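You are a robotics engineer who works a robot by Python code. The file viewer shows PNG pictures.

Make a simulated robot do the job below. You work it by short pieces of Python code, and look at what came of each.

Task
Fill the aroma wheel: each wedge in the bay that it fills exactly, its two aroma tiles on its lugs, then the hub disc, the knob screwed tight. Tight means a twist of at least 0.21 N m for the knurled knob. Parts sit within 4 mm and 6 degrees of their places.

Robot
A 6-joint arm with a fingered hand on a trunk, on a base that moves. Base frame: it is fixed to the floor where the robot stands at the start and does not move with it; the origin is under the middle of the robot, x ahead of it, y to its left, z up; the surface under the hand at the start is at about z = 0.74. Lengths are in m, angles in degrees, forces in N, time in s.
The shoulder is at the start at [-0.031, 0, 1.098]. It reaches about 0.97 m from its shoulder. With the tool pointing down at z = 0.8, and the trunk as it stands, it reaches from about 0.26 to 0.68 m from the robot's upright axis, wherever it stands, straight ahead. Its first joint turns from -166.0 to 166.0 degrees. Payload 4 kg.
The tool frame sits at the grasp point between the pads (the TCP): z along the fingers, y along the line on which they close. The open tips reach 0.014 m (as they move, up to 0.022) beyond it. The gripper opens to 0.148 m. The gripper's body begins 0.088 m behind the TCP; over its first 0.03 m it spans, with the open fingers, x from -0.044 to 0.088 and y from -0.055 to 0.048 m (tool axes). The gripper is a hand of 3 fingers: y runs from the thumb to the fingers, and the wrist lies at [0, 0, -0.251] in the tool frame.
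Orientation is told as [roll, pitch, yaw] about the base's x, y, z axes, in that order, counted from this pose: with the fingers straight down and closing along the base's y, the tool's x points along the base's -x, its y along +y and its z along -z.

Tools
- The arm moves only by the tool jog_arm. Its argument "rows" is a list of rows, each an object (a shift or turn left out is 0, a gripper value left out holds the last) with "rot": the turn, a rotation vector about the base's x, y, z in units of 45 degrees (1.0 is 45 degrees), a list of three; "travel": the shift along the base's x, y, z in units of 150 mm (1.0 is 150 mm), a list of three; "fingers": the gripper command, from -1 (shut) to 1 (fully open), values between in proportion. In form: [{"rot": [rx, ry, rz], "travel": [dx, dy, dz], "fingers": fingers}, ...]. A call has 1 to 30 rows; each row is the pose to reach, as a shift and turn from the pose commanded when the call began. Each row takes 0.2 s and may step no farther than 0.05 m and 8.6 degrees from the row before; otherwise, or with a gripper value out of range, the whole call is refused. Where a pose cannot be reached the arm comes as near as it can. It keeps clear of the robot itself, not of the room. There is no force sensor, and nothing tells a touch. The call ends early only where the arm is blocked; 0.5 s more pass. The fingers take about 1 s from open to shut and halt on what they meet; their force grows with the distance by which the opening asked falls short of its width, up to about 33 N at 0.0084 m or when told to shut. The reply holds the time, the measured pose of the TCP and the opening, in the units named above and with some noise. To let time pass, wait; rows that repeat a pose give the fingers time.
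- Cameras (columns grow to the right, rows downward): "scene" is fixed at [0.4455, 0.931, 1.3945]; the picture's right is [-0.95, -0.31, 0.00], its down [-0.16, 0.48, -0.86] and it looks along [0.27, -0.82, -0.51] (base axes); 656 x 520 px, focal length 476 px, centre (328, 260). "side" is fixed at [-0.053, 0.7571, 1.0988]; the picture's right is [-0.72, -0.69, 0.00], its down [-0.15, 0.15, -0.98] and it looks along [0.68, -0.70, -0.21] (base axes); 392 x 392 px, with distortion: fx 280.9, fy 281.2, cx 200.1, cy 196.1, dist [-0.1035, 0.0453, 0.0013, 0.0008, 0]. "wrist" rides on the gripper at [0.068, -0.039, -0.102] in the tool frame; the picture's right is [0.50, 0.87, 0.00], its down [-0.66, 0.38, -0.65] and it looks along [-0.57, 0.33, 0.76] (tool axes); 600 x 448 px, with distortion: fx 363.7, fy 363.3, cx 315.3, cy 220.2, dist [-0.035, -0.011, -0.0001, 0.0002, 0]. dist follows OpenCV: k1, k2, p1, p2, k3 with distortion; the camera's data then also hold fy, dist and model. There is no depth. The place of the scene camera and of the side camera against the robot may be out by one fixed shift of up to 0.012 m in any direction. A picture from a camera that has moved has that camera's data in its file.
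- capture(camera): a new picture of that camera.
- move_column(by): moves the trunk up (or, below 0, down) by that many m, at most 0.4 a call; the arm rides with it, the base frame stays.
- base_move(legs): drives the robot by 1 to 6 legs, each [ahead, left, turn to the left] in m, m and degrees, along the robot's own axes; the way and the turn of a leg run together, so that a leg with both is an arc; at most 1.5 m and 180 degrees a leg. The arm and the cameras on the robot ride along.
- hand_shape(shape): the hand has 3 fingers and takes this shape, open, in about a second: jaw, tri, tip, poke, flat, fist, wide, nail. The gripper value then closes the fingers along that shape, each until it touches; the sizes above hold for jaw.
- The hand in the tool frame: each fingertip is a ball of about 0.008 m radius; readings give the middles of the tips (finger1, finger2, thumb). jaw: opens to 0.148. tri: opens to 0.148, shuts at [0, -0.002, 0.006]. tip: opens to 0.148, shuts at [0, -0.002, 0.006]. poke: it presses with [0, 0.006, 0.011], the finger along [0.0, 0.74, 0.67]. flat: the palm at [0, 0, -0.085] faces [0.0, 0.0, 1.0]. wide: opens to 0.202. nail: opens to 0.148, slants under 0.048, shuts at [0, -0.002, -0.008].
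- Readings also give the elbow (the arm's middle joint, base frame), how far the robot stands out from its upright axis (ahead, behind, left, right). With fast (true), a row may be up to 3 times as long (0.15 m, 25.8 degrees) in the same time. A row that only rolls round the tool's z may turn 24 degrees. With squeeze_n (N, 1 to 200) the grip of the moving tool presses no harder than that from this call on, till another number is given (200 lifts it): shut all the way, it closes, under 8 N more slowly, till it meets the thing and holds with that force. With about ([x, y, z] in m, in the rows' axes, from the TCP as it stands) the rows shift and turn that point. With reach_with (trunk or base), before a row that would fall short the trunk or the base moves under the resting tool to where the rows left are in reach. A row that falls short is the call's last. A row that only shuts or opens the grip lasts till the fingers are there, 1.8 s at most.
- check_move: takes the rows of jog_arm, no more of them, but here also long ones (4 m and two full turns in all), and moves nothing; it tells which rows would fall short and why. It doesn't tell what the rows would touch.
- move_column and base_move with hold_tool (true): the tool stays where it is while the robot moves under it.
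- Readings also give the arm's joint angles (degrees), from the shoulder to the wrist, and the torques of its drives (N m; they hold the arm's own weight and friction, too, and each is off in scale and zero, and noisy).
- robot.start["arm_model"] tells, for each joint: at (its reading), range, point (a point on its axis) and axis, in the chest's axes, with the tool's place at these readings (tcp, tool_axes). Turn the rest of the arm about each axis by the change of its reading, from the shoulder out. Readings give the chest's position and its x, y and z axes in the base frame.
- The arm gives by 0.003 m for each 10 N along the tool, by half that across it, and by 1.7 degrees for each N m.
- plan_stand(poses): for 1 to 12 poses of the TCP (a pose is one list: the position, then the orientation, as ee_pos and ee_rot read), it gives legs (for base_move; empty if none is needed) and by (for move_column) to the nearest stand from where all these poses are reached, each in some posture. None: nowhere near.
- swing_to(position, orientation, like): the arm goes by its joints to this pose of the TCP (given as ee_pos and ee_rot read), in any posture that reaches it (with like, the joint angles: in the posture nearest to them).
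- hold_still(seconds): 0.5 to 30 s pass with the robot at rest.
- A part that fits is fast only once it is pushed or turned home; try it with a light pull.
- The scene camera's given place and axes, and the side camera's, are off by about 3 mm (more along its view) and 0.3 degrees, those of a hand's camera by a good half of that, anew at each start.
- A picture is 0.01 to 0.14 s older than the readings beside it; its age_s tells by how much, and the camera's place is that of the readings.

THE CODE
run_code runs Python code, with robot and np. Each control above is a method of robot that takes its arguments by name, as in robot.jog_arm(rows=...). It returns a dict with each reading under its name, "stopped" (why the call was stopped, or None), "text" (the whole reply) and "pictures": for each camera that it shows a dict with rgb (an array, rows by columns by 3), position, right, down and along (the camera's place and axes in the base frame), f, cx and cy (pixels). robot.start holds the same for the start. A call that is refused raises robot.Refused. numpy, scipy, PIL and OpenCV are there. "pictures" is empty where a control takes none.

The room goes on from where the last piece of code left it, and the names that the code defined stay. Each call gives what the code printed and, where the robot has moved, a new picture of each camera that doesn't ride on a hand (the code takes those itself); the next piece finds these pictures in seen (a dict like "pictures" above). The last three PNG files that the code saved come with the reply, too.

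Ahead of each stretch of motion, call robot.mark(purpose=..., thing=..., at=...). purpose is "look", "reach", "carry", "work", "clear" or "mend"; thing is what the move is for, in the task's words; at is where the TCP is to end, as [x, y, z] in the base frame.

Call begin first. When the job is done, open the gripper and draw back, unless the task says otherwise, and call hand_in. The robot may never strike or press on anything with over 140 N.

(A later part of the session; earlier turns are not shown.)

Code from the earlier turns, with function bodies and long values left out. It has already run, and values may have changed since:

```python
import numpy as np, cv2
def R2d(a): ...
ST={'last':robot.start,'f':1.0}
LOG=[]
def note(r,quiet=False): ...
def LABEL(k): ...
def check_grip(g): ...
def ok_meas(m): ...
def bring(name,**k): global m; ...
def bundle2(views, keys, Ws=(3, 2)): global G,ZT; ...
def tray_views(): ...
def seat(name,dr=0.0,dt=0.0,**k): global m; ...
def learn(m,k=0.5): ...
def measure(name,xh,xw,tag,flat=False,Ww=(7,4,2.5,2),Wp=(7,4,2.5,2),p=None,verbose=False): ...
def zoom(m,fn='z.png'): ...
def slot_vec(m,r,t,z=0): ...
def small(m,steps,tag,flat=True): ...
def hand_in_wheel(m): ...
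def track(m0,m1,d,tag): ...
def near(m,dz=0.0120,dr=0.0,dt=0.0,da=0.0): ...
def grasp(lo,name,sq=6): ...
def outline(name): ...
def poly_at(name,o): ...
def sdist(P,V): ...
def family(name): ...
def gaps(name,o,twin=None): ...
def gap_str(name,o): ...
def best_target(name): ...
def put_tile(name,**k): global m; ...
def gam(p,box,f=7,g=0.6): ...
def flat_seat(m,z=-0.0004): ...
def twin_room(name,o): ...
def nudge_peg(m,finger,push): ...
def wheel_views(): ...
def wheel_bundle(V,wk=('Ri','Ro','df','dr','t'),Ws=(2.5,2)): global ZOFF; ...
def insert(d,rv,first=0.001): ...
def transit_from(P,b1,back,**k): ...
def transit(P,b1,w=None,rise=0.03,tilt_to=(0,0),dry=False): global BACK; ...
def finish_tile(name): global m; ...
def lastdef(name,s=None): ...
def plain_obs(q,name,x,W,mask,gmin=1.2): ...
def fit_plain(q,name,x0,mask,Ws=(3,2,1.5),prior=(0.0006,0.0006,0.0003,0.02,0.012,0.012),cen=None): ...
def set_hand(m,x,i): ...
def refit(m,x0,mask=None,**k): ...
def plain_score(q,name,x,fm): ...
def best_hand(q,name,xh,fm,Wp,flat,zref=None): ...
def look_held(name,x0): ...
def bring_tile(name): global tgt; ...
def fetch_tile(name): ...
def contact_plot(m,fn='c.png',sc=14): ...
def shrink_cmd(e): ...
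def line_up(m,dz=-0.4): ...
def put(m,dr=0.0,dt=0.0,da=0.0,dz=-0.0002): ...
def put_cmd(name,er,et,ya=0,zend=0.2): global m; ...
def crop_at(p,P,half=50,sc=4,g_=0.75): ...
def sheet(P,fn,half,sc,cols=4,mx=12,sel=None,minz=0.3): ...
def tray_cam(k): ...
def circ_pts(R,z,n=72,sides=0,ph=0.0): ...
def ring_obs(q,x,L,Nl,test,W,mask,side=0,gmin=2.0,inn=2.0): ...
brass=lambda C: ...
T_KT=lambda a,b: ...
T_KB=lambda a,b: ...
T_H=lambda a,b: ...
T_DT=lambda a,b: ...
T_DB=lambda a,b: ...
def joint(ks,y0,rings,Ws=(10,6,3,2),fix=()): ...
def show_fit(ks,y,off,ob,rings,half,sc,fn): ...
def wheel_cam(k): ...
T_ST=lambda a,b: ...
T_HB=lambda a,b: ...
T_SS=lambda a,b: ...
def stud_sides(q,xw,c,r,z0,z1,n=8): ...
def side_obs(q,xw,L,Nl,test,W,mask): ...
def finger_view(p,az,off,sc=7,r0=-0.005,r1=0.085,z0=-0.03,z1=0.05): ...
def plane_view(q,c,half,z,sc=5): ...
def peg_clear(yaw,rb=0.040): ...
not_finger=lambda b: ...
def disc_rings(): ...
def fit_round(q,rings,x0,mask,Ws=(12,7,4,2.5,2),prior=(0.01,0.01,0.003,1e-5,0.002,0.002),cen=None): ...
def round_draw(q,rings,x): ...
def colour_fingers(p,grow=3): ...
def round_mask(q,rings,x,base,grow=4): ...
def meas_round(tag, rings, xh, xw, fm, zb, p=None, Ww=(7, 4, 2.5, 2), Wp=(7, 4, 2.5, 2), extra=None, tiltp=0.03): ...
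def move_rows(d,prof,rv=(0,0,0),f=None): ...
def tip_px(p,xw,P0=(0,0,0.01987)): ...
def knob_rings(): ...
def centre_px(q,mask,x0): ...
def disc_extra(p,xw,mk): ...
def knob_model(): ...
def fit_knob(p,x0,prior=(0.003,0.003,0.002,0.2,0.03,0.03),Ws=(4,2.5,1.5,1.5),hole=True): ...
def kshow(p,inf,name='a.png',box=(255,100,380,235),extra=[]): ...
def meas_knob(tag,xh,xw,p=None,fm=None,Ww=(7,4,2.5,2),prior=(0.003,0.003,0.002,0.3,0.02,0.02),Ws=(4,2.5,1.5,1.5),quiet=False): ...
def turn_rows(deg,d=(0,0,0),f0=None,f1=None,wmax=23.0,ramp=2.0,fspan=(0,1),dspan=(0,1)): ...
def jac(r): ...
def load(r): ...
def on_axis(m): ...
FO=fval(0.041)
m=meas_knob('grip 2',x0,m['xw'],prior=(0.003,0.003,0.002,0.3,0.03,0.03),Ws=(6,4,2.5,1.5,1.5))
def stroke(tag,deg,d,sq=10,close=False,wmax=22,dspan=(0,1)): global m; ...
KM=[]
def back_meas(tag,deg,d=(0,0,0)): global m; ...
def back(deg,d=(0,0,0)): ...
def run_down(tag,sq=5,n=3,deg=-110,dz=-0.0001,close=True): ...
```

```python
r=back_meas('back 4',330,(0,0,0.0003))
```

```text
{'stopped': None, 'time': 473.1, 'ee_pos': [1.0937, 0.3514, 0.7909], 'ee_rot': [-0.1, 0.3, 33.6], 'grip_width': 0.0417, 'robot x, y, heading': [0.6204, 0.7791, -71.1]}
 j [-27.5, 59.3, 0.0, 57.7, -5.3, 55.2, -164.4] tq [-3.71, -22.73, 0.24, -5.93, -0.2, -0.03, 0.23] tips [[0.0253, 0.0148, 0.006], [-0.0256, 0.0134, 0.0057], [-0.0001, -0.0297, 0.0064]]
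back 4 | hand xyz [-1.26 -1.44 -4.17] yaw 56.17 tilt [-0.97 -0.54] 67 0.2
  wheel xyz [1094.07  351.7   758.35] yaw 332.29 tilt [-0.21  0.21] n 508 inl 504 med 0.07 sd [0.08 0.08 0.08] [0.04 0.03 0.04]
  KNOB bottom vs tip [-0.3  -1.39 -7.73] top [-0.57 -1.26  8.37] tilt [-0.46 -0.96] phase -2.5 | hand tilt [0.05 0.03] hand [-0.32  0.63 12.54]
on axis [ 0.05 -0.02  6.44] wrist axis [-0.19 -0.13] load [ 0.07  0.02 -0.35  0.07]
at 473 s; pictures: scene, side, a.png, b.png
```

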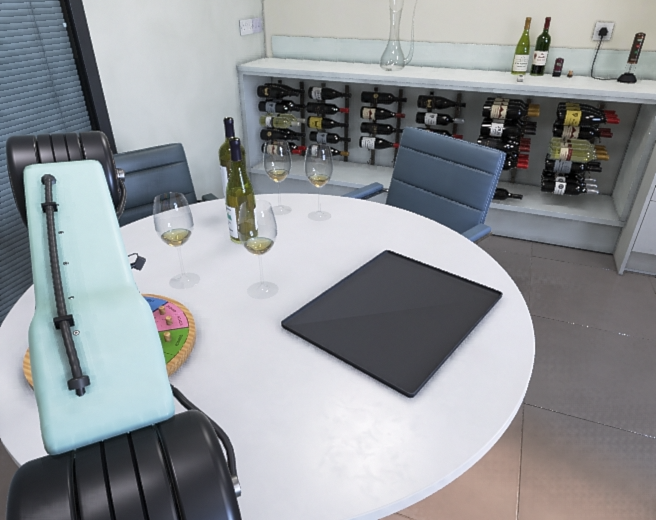

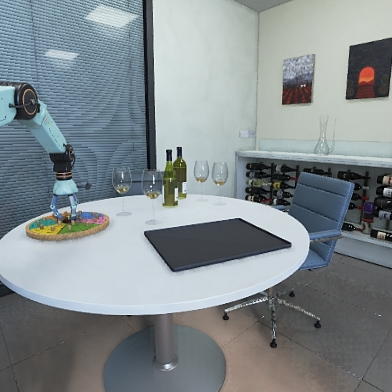

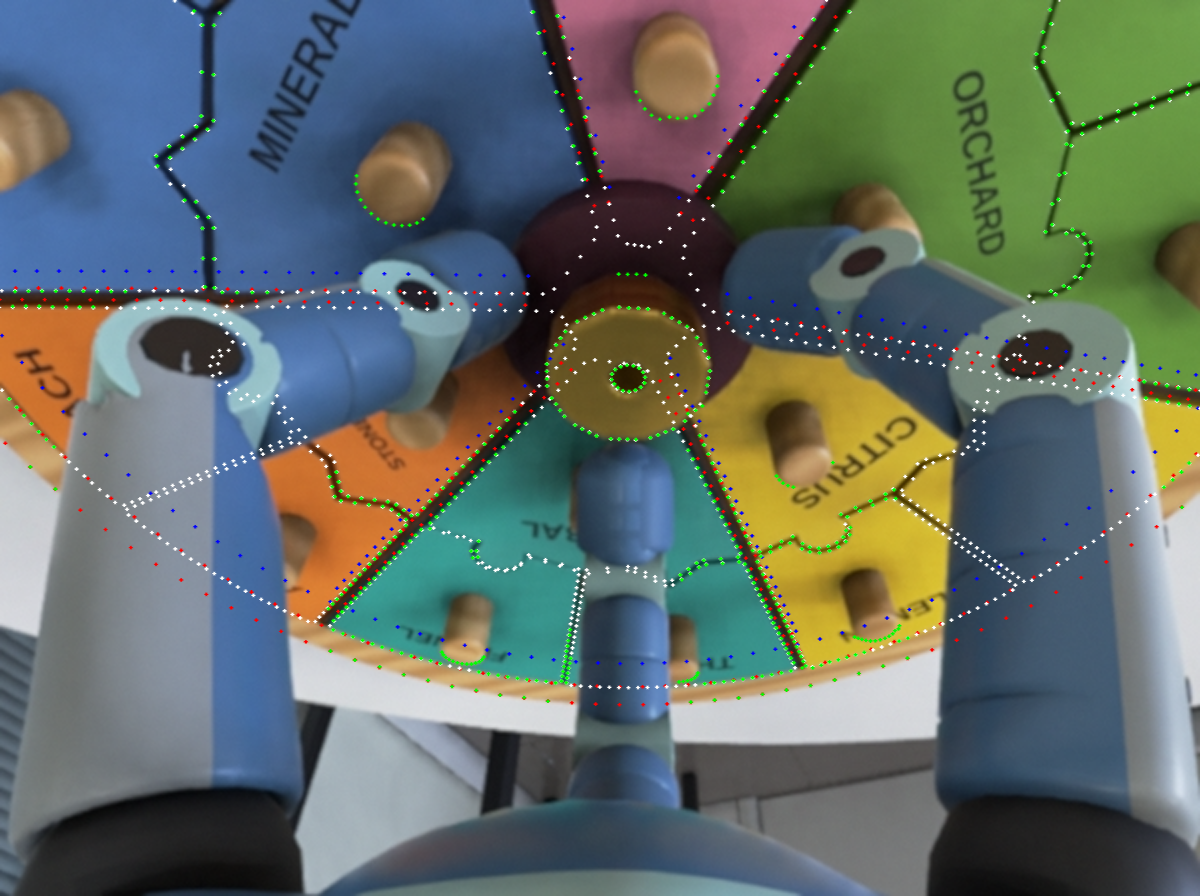

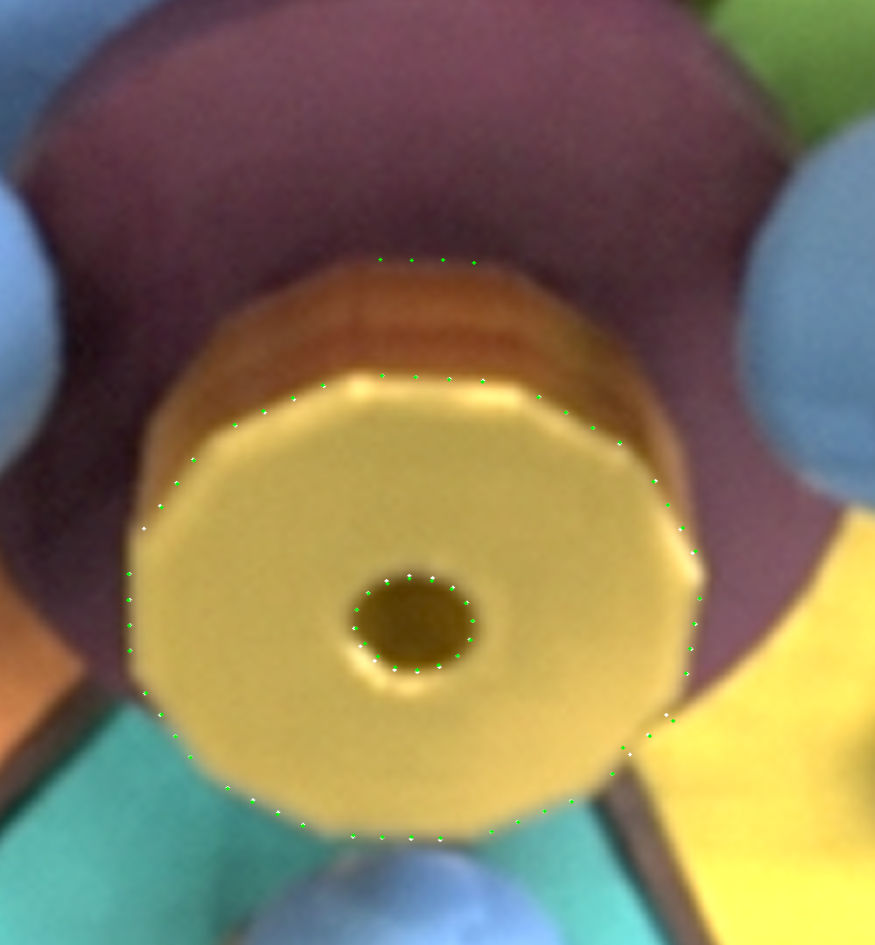

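```python
def stroke(tag,deg,d,sq=10,close=False,wmax=22,dspan=(0,1),pre=(0,0,0)):
    global m
    t=lambda a:[float(v)/0.15 for v in a];rows=[]
    if close: rows=([{'fingers':FO,'travel':t(pre)}] if np.any(pre) else [])+[{'fingers':-1,'travel':t(pre)}]
    for r_ in turn_rows(deg,d,f0=-1,wmax=wmax,dspan=dspan):
        r_['travel']=[a+b for a,b in zip(r_['travel'],t(pre))];rows.append(r_)
    r=note(robot.jog_arm(rows=rows,squeeze_n=sq));ST['f']=-1
    m=meas_knob(tag,m['xh'],m['xw'],prior=(0.003,0.003,0.002,0.3,0.02,0.02),Ww=(14,9,5,2.5,2),Ws=(6,4,2.5,1.5,1.5));m['im'].save('a.png');kshow(m['p'],m['ik'],'b.png')
    ya=np.radians(r['ee_rot'][2]);m['axis']=m['hand'][:2]-R2d(ya)@[0.00031,0.0007]
    print('on axis',np.round(on_axis(m)*1000,2),'wrist axis',np.round(m['axis']*1000,2),'load',np.round(load(LOG[-1]),2));KM.append(m);return r
def run_down(tag,degs,sq=5,dz=0,close=True,pre=(0,0,0)):
    for i,deg in enumerate(degs):
        y0=m['xh'][3]
        r=stroke('%s%s'%(tag,'abcdefgh'[i]),deg,(0,0,dz),sq=sq,close=close and i==0,pre=pre if i==0 else (0,0,0))
        tq=r['joint torques'][6]-0.30;dy=np.degrees(m['xh'][3]-y0);wy=np.degrees(m['xw'][3])
        print('>>> twist %.2f  knob in hand %+.1f  wheel yaw %.1f'%(tq,dy,wy))
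        if tq>0.11 or abs(dy)>3.5 or abs(wy-332.1)>1.5 or r['stopped']: print('STOP');break
run_down('turn 5',[-60]*4+[-45]*2,sq=5,pre=(0,0,-0.0011))
```

```text
{'stopped': None, 'time': 475.8, 'ee_pos': [1.095, 0.3515, 0.789], 'ee_rot': [-0.1, 0.4, -26.8], 'grip_width': 0.0251, 'robot x, y, heading': [0.6204, 0.7791, -71.1]}
 j [-27.5, 59.8, 0.0, 57.0, -5.1, 55.8, -104.3] tq [-4.06, -22.51, 0.16, -4.99, 0.14, 0.31, 0.3] tips [[0.0178, 0.0094, 0.0052], [-0.018, 0.0097, 0.0049], [-0.0008, -0.0203, 0.0054]]
turn 5a | hand xyz [-1.31 -2.31 -2.59] yaw 57.49 tilt [ 0.17 -0.61] 64 0.21
  wheel xyz [1094.12  351.41  759.26] yaw 331.89 tilt [0.39 0.42] n 553 inl 551 med 0.07 sd [0.08 0.07 0.06] [0.04 0.02 0.03]
  KNOB bottom vs tip [-0.98 -0.29 -8.03] top [-1.16 -0.19  8.07] tilt [-0.36 -0.65] phase -1.1 | hand tilt [-0.23 -0.03] hand [ 1.05  1.29 10.65]
on axis [ 0.01 -0.14  6.44] wrist axis [0.46 0.81] load [-0.36  1.73 -0.55 -0.01]
>>> twist 0.00  knob in hand +1.3  wheel yaw 331.9
{'stopped': None, 'time': 477.1, 'ee_pos': [1.0938, 0.3512, 0.7885], 'ee_rot': [-0.2, 0.2, -86.7], 'grip_width': 0.0249, 'robot x, y, heading': [0.6204, 0.7791, -71.1]}
 j [-27.4, 59.7, 0.0, 57.2, -5.0, 55.6, -44.4] tq [-3.84, -22.69, 0.06, -5.67, 0.08, 0.16, 0.29] tips [[0.0178, 0.0094, 0.0052], [-0.018, 0.0097, 0.0049], [-0.0008, -0.0203, 0.0054]]
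turn 5b | hand xyz [-0.92 -1.87 -2.92] yaw 58.67 tilt [1.68 0.41] 64 0.2
  wheel xyz [1093.21  352.24  758.39] yaw 331.52 tilt [ 0.09 -0.03] n 550 inl 541 med 0.08 sd [0.08 0.08 0.08] [0.04 0.03 0.03]
  KNOB bottom vs tip [-0.1   0.85 -8.22] top [-0.5   0.7   7.88] tilt [ 0.52 -1.45] phase 0.5 | hand tilt [0.02 0.21] hand [ 1.43 -0.11 10.79]
on axis [-0.04 -0.03  6.69] wrist axis [0.71 0.16] load [-0.08  1.02 -0.12 -0.01]
>>> twist -0.01  knob in hand +1.2  wheel yaw 331.5
{'stopped': None, 'time': 478.4, 'ee_pos': [1.0941, 0.3516, 0.7884], 'ee_rot': [-0.3, 0.2, -146.7], 'grip_width': 0.0249, 'robot x, y, heading': [0.6204, 0.7791, -71.1]}
 j [-27.3, 59.7, 0.0, 57.3, -4.5, 55.4, 15.2] tq [-5.82, -23.98, 0.32, -6.18, 0.63, -0.46, 0.35] tips [[0.0172, 0.0096, 0.006], [-0.018, 0.0097, 0.0049], [-0.0008, -0.0203, 0.0054]]
turn 5c | hand xyz [ 0.56 -1.89 -4.31] yaw 56.40 tilt [0.84 0.75] 65 0.21
  wheel xyz [1092.79  352.91  760.88] yaw 331.64 tilt [ 0.14 -0.19] n 571 inl 564 med 0.09 sd [0.08 0.08 0.07] [0.04 0.03 0.03]
  KNOB bottom vs tip [ 0.04 -0.09 -9.87] top [-0.26 -0.06  6.23] tilt [-0.09 -1.07] phase -1.9 | hand tilt [0.21 0.02] hand [ 1.25 -1.36 10.54]
on axis [-0.18  0.09  6.48] wrist axis [ 1.12 -0.6 ] load [ 3.44  1.45  0.12 -0.06]
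>>> twist 0.05  knob in hand -2.3  wheel yaw 331.6
{'stopped': None, 'time': 479.7, 'ee_pos': [1.0938, 0.3523, 0.7882], 'ee_rot': [-0.2, 0.1, 153.4], 'grip_width': 0.0258, 'robot x, y, heading': [0.6205, 0.7792, -71.1]}
 j [-27.4, 59.4, 0.0, 58.0, -4.9, 54.8, 75.5] tq [-4.35, -23.52, 0.32, -6.39, 0.05, -0.36, 0.32] tips [[0.0179, 0.01, 0.0051], [-0.0173, 0.0115, 0.0064], [0.0002, -0.0192, 0.0062]]
turn 5d | hand xyz [-0.59 -0.87 -3.48] yaw 58.72 tilt [-0.63 -0.97] 66 0.11
  wheel xyz [1093.63  353.93  758.03] yaw 331.46 tilt [ 0.1  -0.25] n 420 inl 403 med 0.10 sd [0.1  0.09 0.08] [0.04 0.03 0.04]
  KNOB bottom vs tip [ 0.02  0.18 -9.39] top [ 0.23 -0.13  6.71] tilt [1.1  0.77] phase 0.6 | hand tilt [0.1  0.18] hand [-0.67 -0.65 10.19]
on axis [ 0.01 -0.14  6.4 ] wrist axis [-0.08 -0.16] load [ 1.65 -0.1   0.02 -0.02]
>>> twist 0.02  knob in hand +2.3  wheel yaw 331.5
{'stopped': None, 'time': 480.9, 'ee_pos': [1.0944, 0.3521, 0.7894], 'ee_rot': [-0.2, 0.6, 108.5], 'grip_width': 0.0258, 'robot x, y, heading': [0.6204, 0.7792, -71.1]}
 j [-27.4, 59.2, 0.0, 58.5, -5.1, 54.1, 120.6] tq [-3.41, -24.84, 0.13, -6.88, -0.37, -0.8, 0.35] tips [[0.0179, 0.01, 0.0051], [-0.0173, 0.0115, 0.0064], [0.0002, -0.0192, 0.0062]]
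turn 5e | hand xyz [ 0.06 -0.31 -4.42] yaw 58.08 tilt [ 0.93 -1.22] 63 0.19
  wheel xyz [1095.13  353.19  760.23] yaw 332.18 tilt [-0.21 -0.15] n 484 inl 475 med 0.08 sd [0.09 0.08 0.06] [0.04 0.03 0.04]
  KNOB bottom vs tip [ -0.78   0.2  -10.44] top [-0.45  0.02  5.65] tilt [0.66 1.17] phase 14.4 | hand tilt [-0.19 -0.1 ] hand [-0.73 -0.12 10.08]
on axis [-0.19 -0.21  6.13] wrist axis [ 0.03 -0.19] load [ 1.76 -2.48  0.4  -0.04]
>>> twist 0.05  knob in hand -0.6  wheel yaw 332.2
{'stopped': None, 'time': 482.2, 'ee_pos': [1.0937, 0.352, 0.7894], 'ee_rot': [-0.1, 0.1, 63.7], 'grip_width': 0.0253, 'robot x, y, heading': [0.6204, 0.7791, -71.1]}
 j [-27.5, 59.5, 0.0, 57.8, -5.2, 54.9, 165.4] tq [-3.45, -24.39, 0.35, -7.14, -0.24, -0.15, 0.25] tips [[0.0183, 0.011, 0.0052], [-0.0173, 0.0115, 0.0064], [0.0002, -0.0192, 0.0062]]
turn 5f | hand xyz [-1.54 -1.01 -2.76] yaw 58.81 tilt [-1.22  0.46] 60 0.21
  wheel xyz [1094.72  353.18  759.71] yaw 332.27 tilt [-0.2   0.03] n 569 inl 568 med 0.08 sd [0.08 0.07 0.06] [0.04 0.03 0.03]
  KNOB bottom vs tip [ 0.13 -1.55 -8.67] top [-0.12 -1.31  7.43] tilt [-0.85 -0.92] phase 0.2 | hand tilt [ 0.11 -0.02] hand [-0.35  0.51 10.19]
on axis [-0.21 -0.01  5.64] wrist axis [ 0.14 -0.08] load [ 0.18 -0.66  2.21  0.04]
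>>> twist -0.05  knob in hand +0.7  wheel yaw 332.3
at 482 s; pictures: scene, side, a.png, b.png
```

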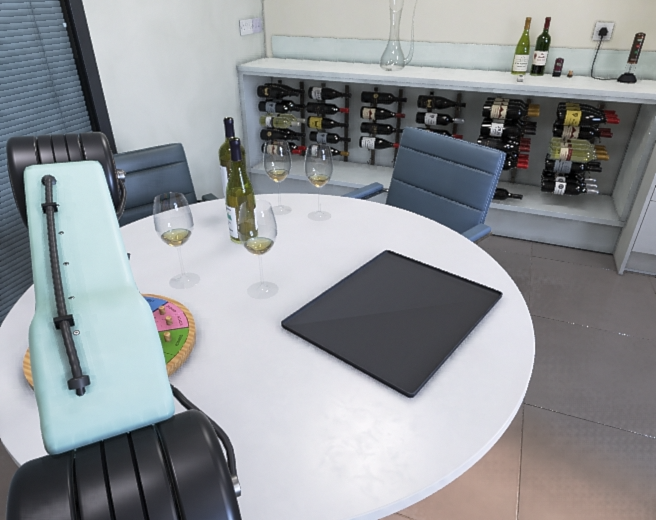

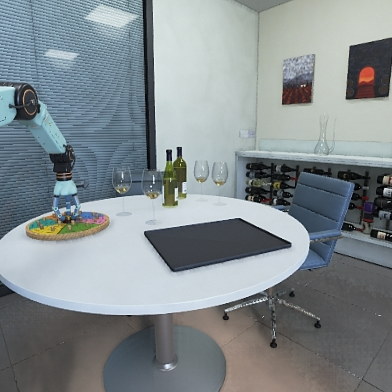

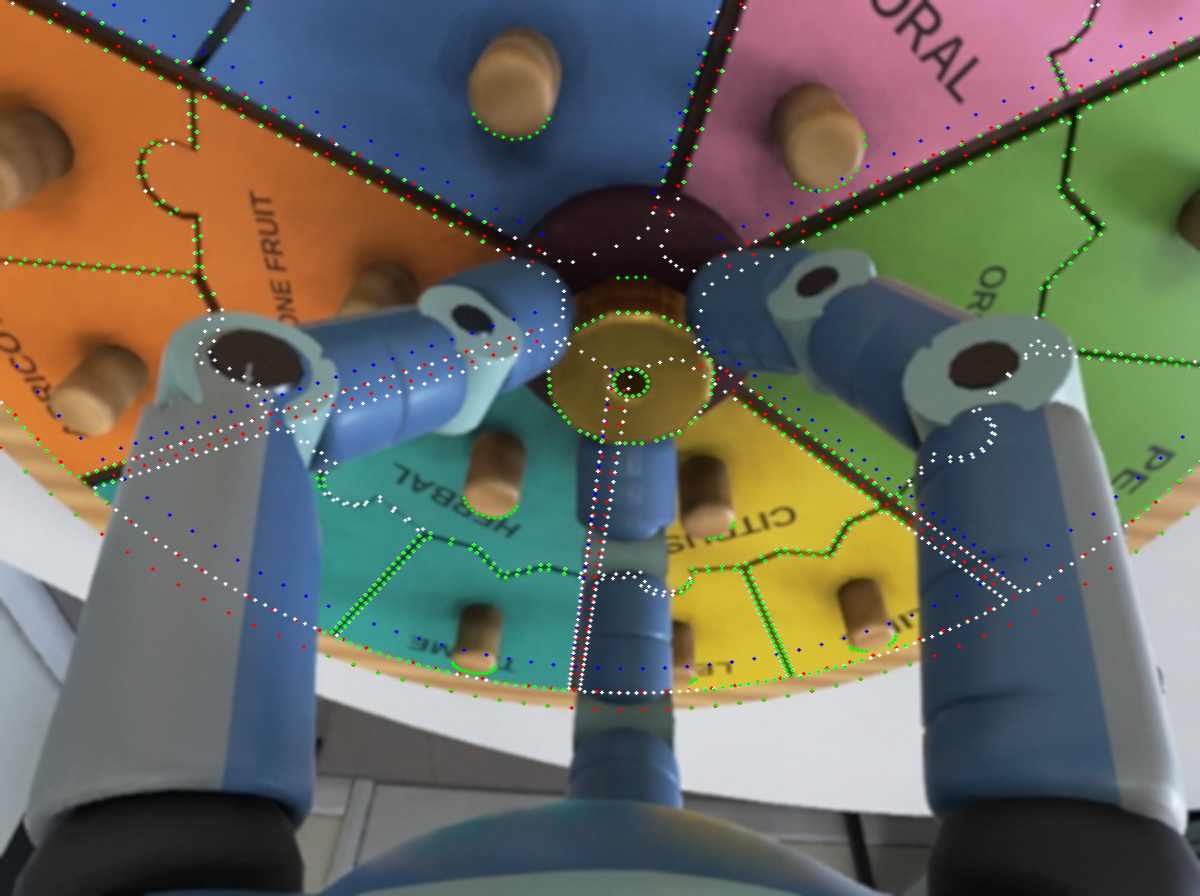

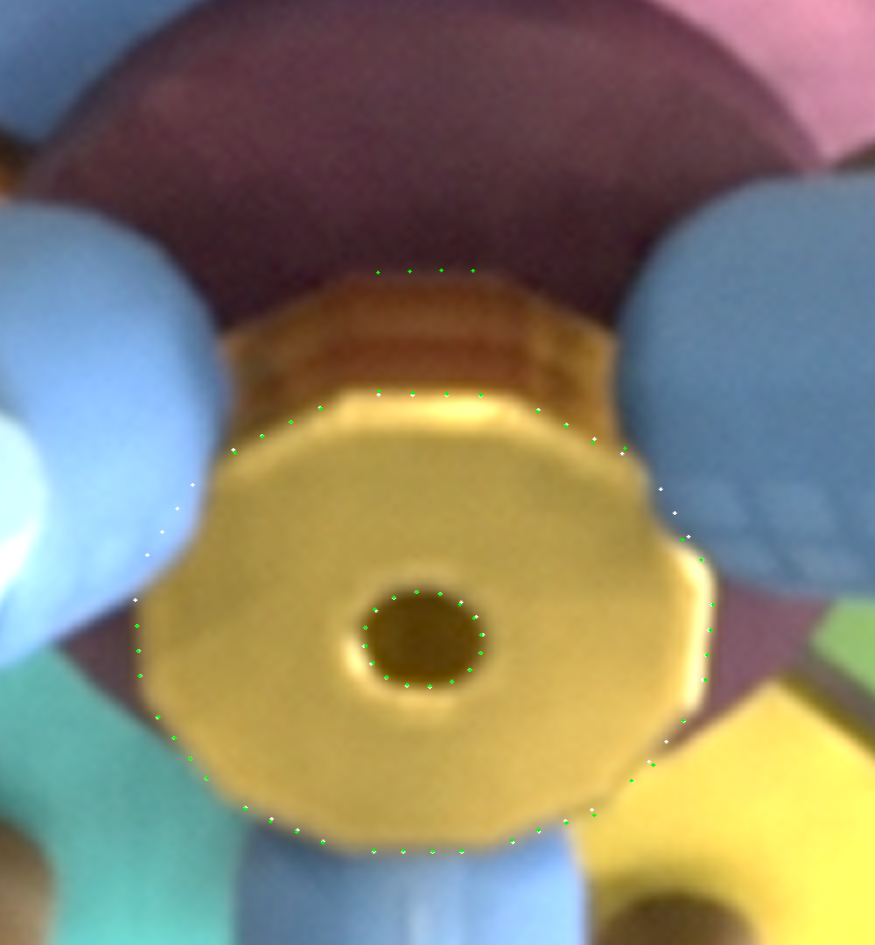

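```python
r=back_meas('back 5',330,(0,0,0.0006))
```

```text
{'stopped': None, 'time': 486.9, 'ee_pos': [1.0932, 0.3524, 0.7885], 'ee_rot': [-0.2, 0.3, 33.6], 'grip_width': 0.0405, 'robot x, y, heading': [0.6204, 0.7791, -71.1]}
 j [-27.5, 59.3, 0.0, 57.9, -5.5, 54.9, -164.4] tq [-3.36, -23.24, 0.22, -5.86, -0.13, -0.13, 0.32] tips [[0.0242, 0.0139, 0.0065], [-0.0244, 0.0149, 0.006], [-0.0004, -0.0277, 0.0066]]
back 5 | hand xyz [-1.21 -1.61 -4.13] yaw 58.87 tilt [-0.78 -0.84] 66 0.13
  wheel xyz [1095.04  351.34  759.69] yaw 332.45 tilt [-0.29  0.16] n 511 inl 504 med 0.07 sd [0.08 0.08 0.08] [0.04 0.03 0.04]
  KNOB bottom vs tip [-0.2  -1.25 -8.75] top [-0.5  -1.18  7.35] tilt [-0.24 -1.08] phase 0.3 | hand tilt [-0.07  0.05] hand [-0.4   0.83 11.48]
on axis [ 0.07 -0.04  5.55] wrist axis [-0.27  0.08] load [ 0.18 -0.35 -0.31 -0.03]
at 487 s; pictures: scene, side, a.png, b.png
```

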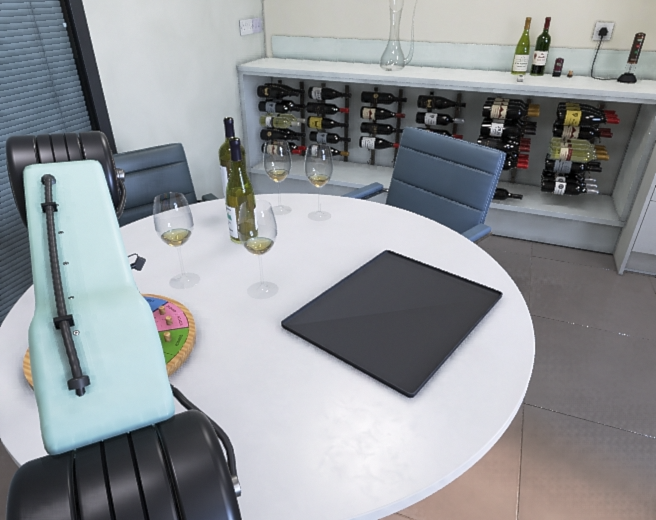

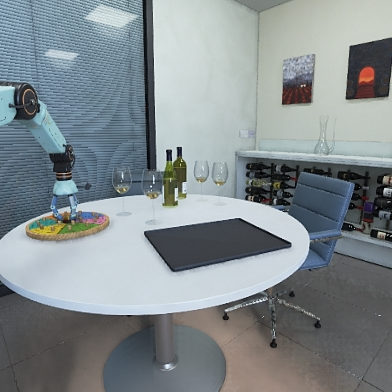

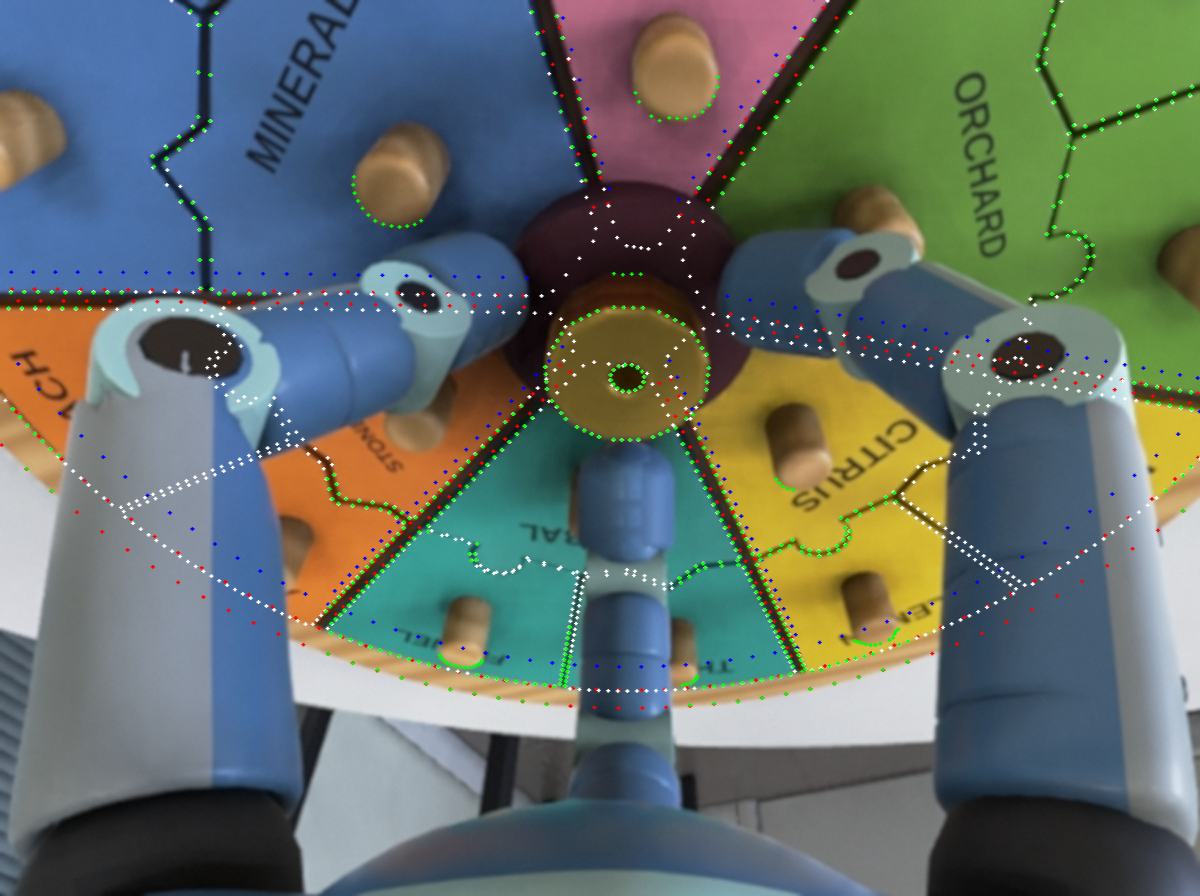

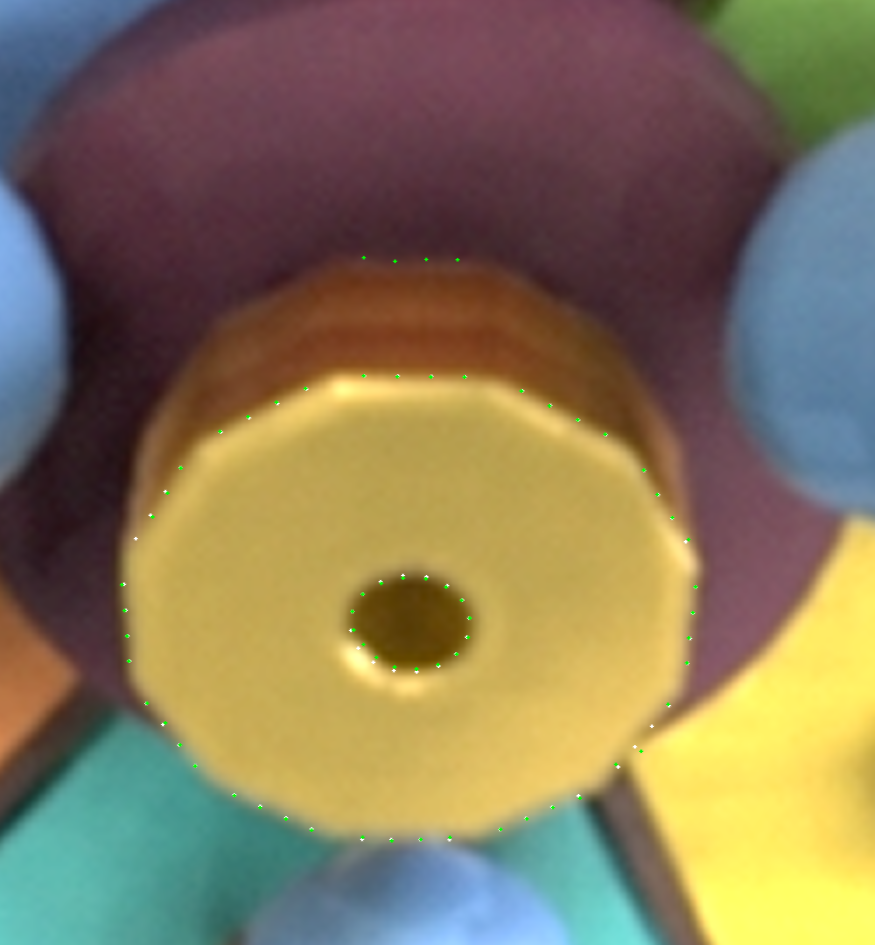

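```python
run_down('turn 6',[-110]*3,sq=5,pre=(0,0,-0.0005))
```

```text
{'stopped': None, 'time': 489.7, 'ee_pos': [1.0939, 0.3516, 0.7895], 'ee_rot': [-0.4, 0.1, -76.4], 'grip_width': 0.0248, 'robot x, y, heading': [0.6204, 0.7791, -71.1]}
 j [-27.5, 59.7, 0.0, 57.1, -5.2, 55.8, -54.6] tq [-3.94, -23.18, 0.29, -5.89, 0.14, 0.37, 0.29] tips [[0.0175, 0.0106, 0.0049], [-0.0168, 0.0106, 0.0063], [-0.0001, -0.0204, 0.0064]]
turn 6a | hand xyz [-0.69 -2.14 -3.44] yaw 68.05 tilt [1.44 0.13] 68 0.2
  wheel xyz [1092.48  351.62  759.56] yaw 332.36 tilt [0.19 0.05] n 538 inl 531 med 0.08 sd [0.1  0.09 0.08] [0.04 0.03 0.03]
  KNOB bottom vs tip [-0.4   0.78 -9.01] top [-0.69  0.65  7.09] tilt [ 0.46 -1.02] phase -10.6 | hand tilt [-0.    0.34] hand [ 1.58  0.48 10.52]
on axis [-0.05 -0.05  5.78] wrist axis [0.82 0.62] load [-0.56  1.68  1.25 -0.01]
>>> twist -0.01  knob in hand +9.2  wheel yaw 332.4
STOP
at 490 s; pictures: scene, side, a.png, b.png
```

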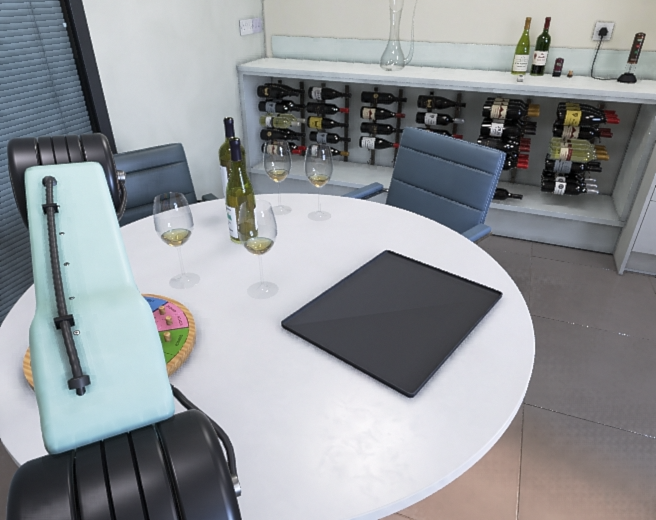

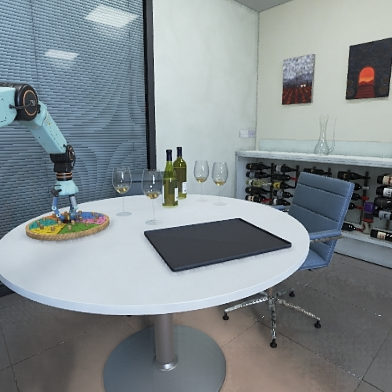

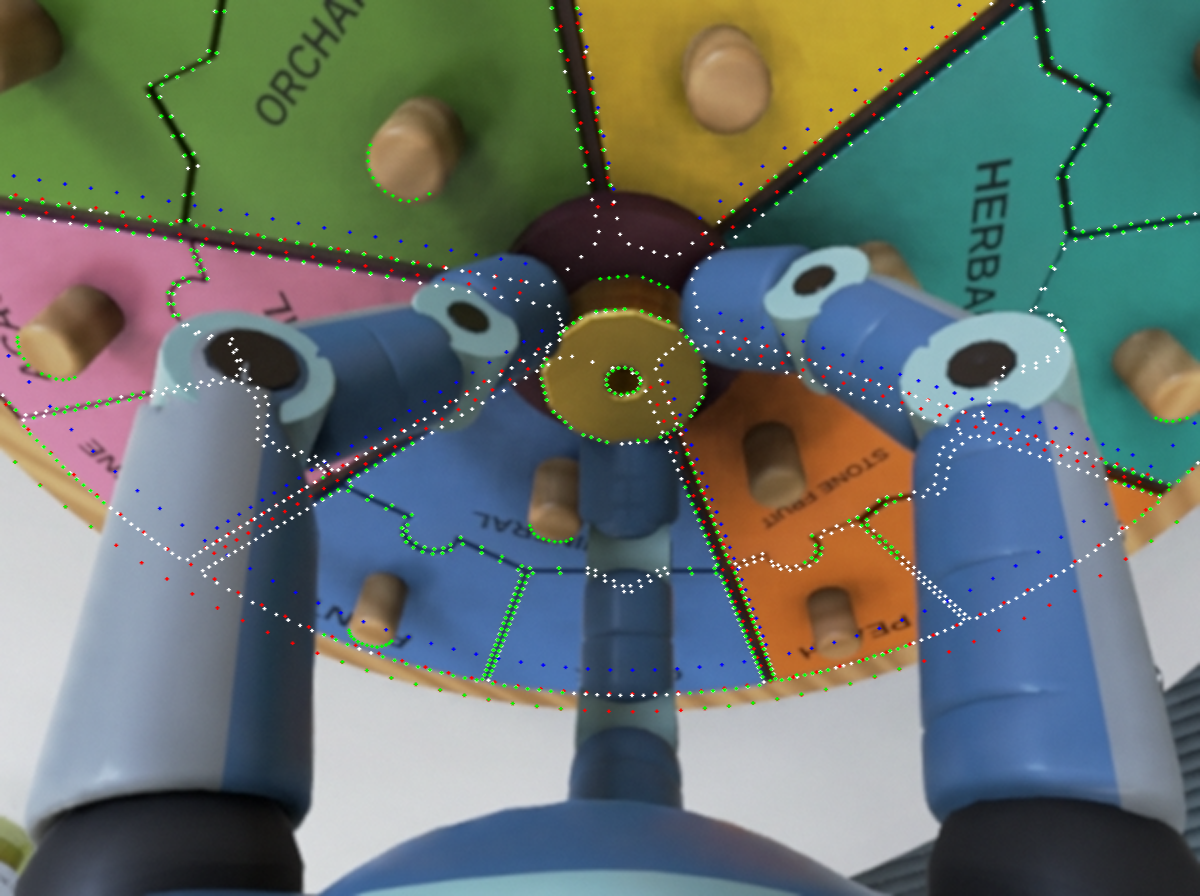

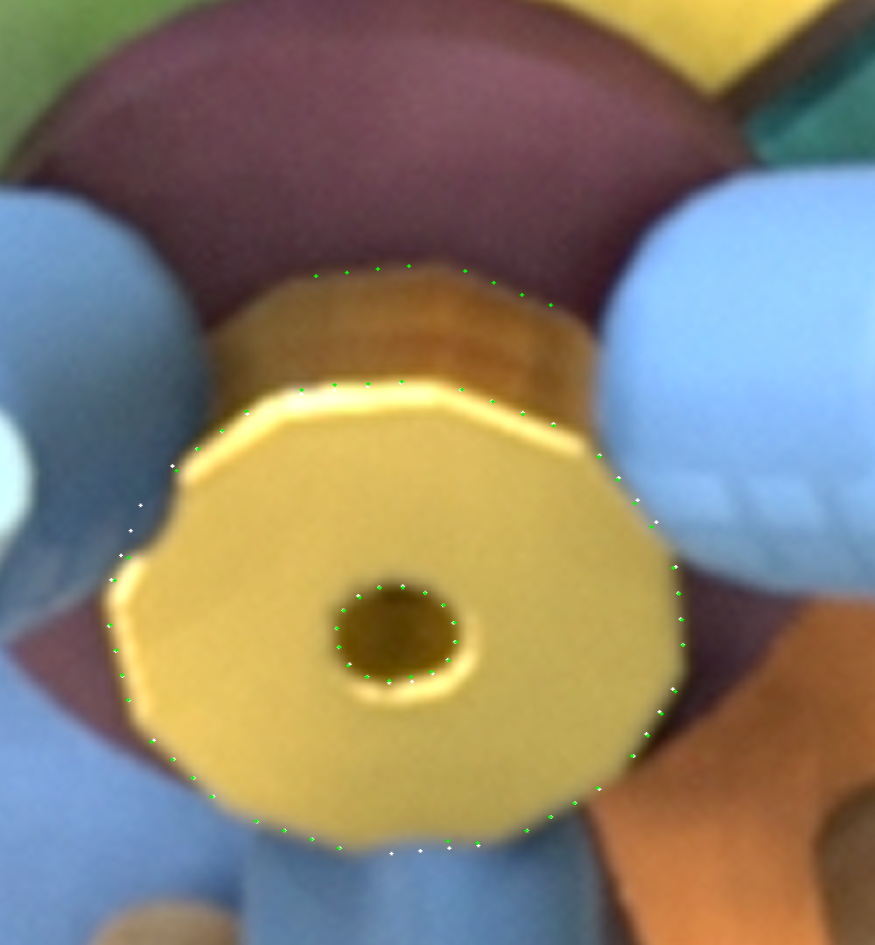

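```python
ph0=m['ph'];y0=m['xh'][3]
r=stroke('tight a',-15,(0,0,0),sq=16,close=True,wmax=6)
print('>>> twist %.2f  knob in hand %+.1f  knob vs wheel %+.1f wheel yaw %.1f'%(r['joint torques'][6]-0.30,np.degrees(m['xh'][3]-y0),(m['ph']-ph0+22)%30-22,np.degrees(m['xw'][3])))
```

```text
{'stopped': None, 'time': 491.6, 'ee_pos': [1.0944, 0.3514, 0.7894], 'ee_rot': [-0.1, 0.4, -91.2], 'grip_width': 0.0248, 'robot x, y, heading': [0.6204, 0.7792, -71.1]}
 j [-27.3, 59.8, 0.0, 57.0, -4.6, 55.7, -40.2] tq [-3.56, -26.2, 0.05, -7.55, -0.02, 0.14, 0.36] tips [[0.0155, 0.0093, 0.0049], [-0.0157, 0.01, 0.0057], [-0.0001, -0.0204, 0.0052]]
tight a | hand xyz [-0.77 -2.65 -3.58] yaw 68.45 tilt [1.57 0.61] 60 0.14
  wheel xyz [1092.43  350.86  760.05] yaw 332.15 tilt [0.11 0.12] n 530 inl 526 med 0.08 sd [0.08 0.07 0.07] [0.03 0.03 0.03]
  KNOB bottom vs tip [ 0.05  0.87 -9.31] top [-0.4   0.63  6.79] tilt [ 0.84 -1.6 ] phase 5.0 | hand tilt [ 0.26 -0.02] hand [ 2.23 -0.21 10.37]
on axis [-0.06 -0.03  5.74] wrist axis [1.53 0.11] load [-0.42  0.41  5.31 -0.08]
>>> twist 0.06  knob in hand +0.4  knob vs wheel -14.4 wheel yaw 332.1
at 492 s; pictures: scene, side, a.png, b.png
```

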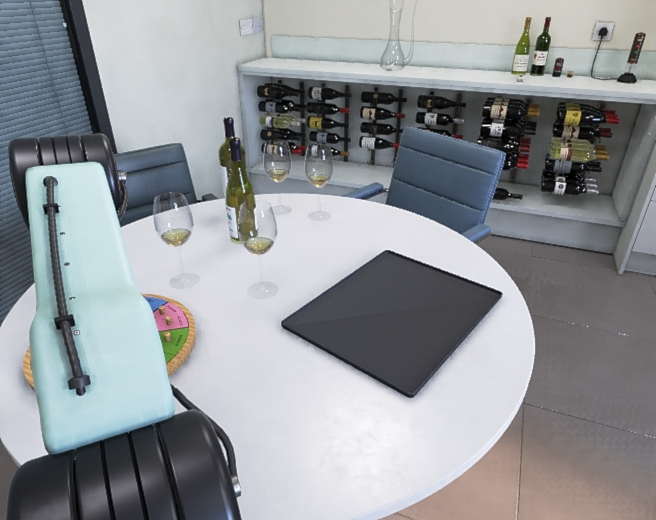

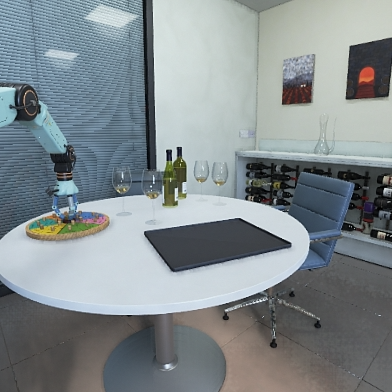

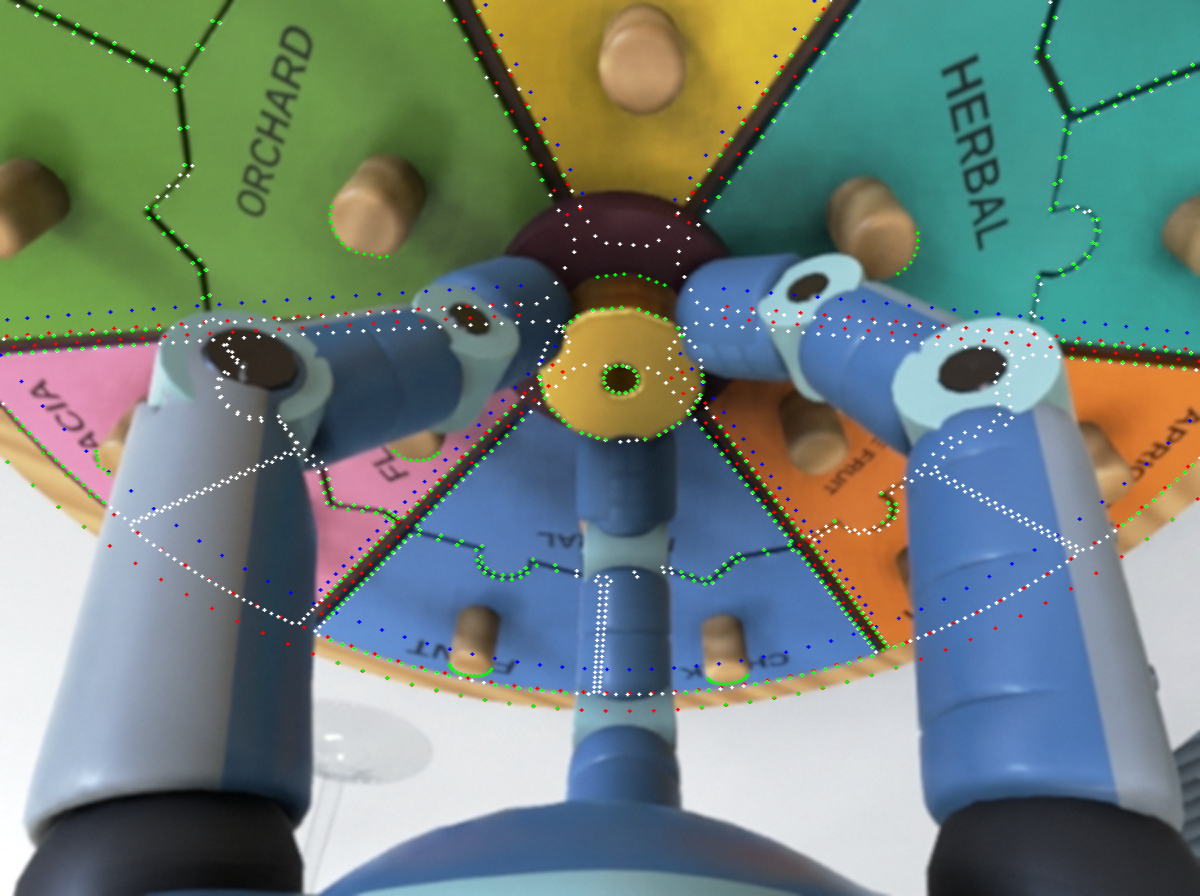

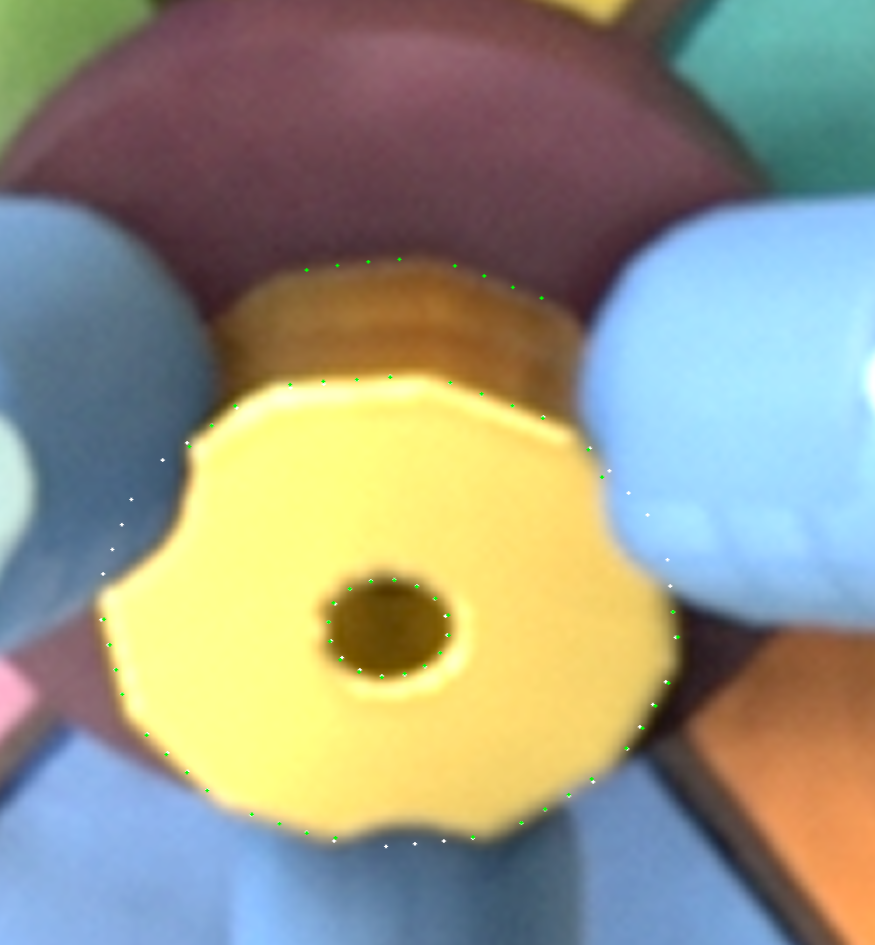

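```python
def steps(tag,degs,sq,lim=0.13,d0=(0,0,0),wmax=12):
    for i,deg in enumerate(degs):
        y0=m['xh'][3];ph0=m['ph']
        r=stroke('%s%d'%(tag,i),deg,d0 if i==0 else (0,0,0),sq=sq,wmax=wmax)
        tq=r['joint torques'][6]-0.30;dy=np.degrees(m['xh'][3]-y0);wy=np.degrees(m['xw'][3])
        print('>>> twist %.2f  knob in hand %+.1f  knob vs wheel %+.1f wheel yaw %.1f'%(tq,dy,(m['ph']-ph0-deg+15)%30-15+deg,wy))
        if tq>lim or abs(dy)>3 or abs(wy-332.1)>1.5 or r['stopped']: print('STOP');break
steps('tight b',[-30]*6,16,d0=(-0.0003,0,-0.0005))
```

```text
{'stopped': None, 'time': 492.9, 'ee_pos': [1.093, 0.352, 0.7901], 'ee_rot': [0.0, 0.3, -121.4], 'grip_width': 0.0248, 'robot x, y, heading': [0.6204, 0.7791, -71.1]}
 j [-27.3, 59.6, 0.0, 57.5, -4.6, 55.1, -10.0] tq [-4.35, -24.17, 0.11, -5.77, 0.2, 0.53, 0.44] tips [[0.0174, 0.0087, 0.0047], [-0.0157, 0.01, 0.0057], [-0.0001, -0.0204, 0.0052]]
tight b0 | hand xyz [ 0.27 -2.31 -5.23] yaw 72.93 tilt [2.13 1.12] 62 0.21
  wheel xyz [1091.21  353.71  758.75] yaw 332.06 tilt [ 0.16 -0.09] n 564 inl 549 med 0.09 sd [0.08 0.07 0.07] [0.03 0.03 0.03]
  KNOB bottom vs tip [  0.51  -0.61 -11.1 ] top [-0.22 -0.59  4.98] tilt [-0.07 -2.58] phase 9.3 | hand tilt [ 0.09 -0.17] hand [ 1.88 -1.57 10.22]
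on axis [-0.19  0.01  5.82] wrist axis [ 1.45 -0.94] load [-0.82  2.45  2.7  -0.14]
>>> twist 0.14  knob in hand +4.5  knob vs wheel -25.7 wheel yaw 332.1
STOP
at 493 s; pictures: scene, side, a.png, b.png
```

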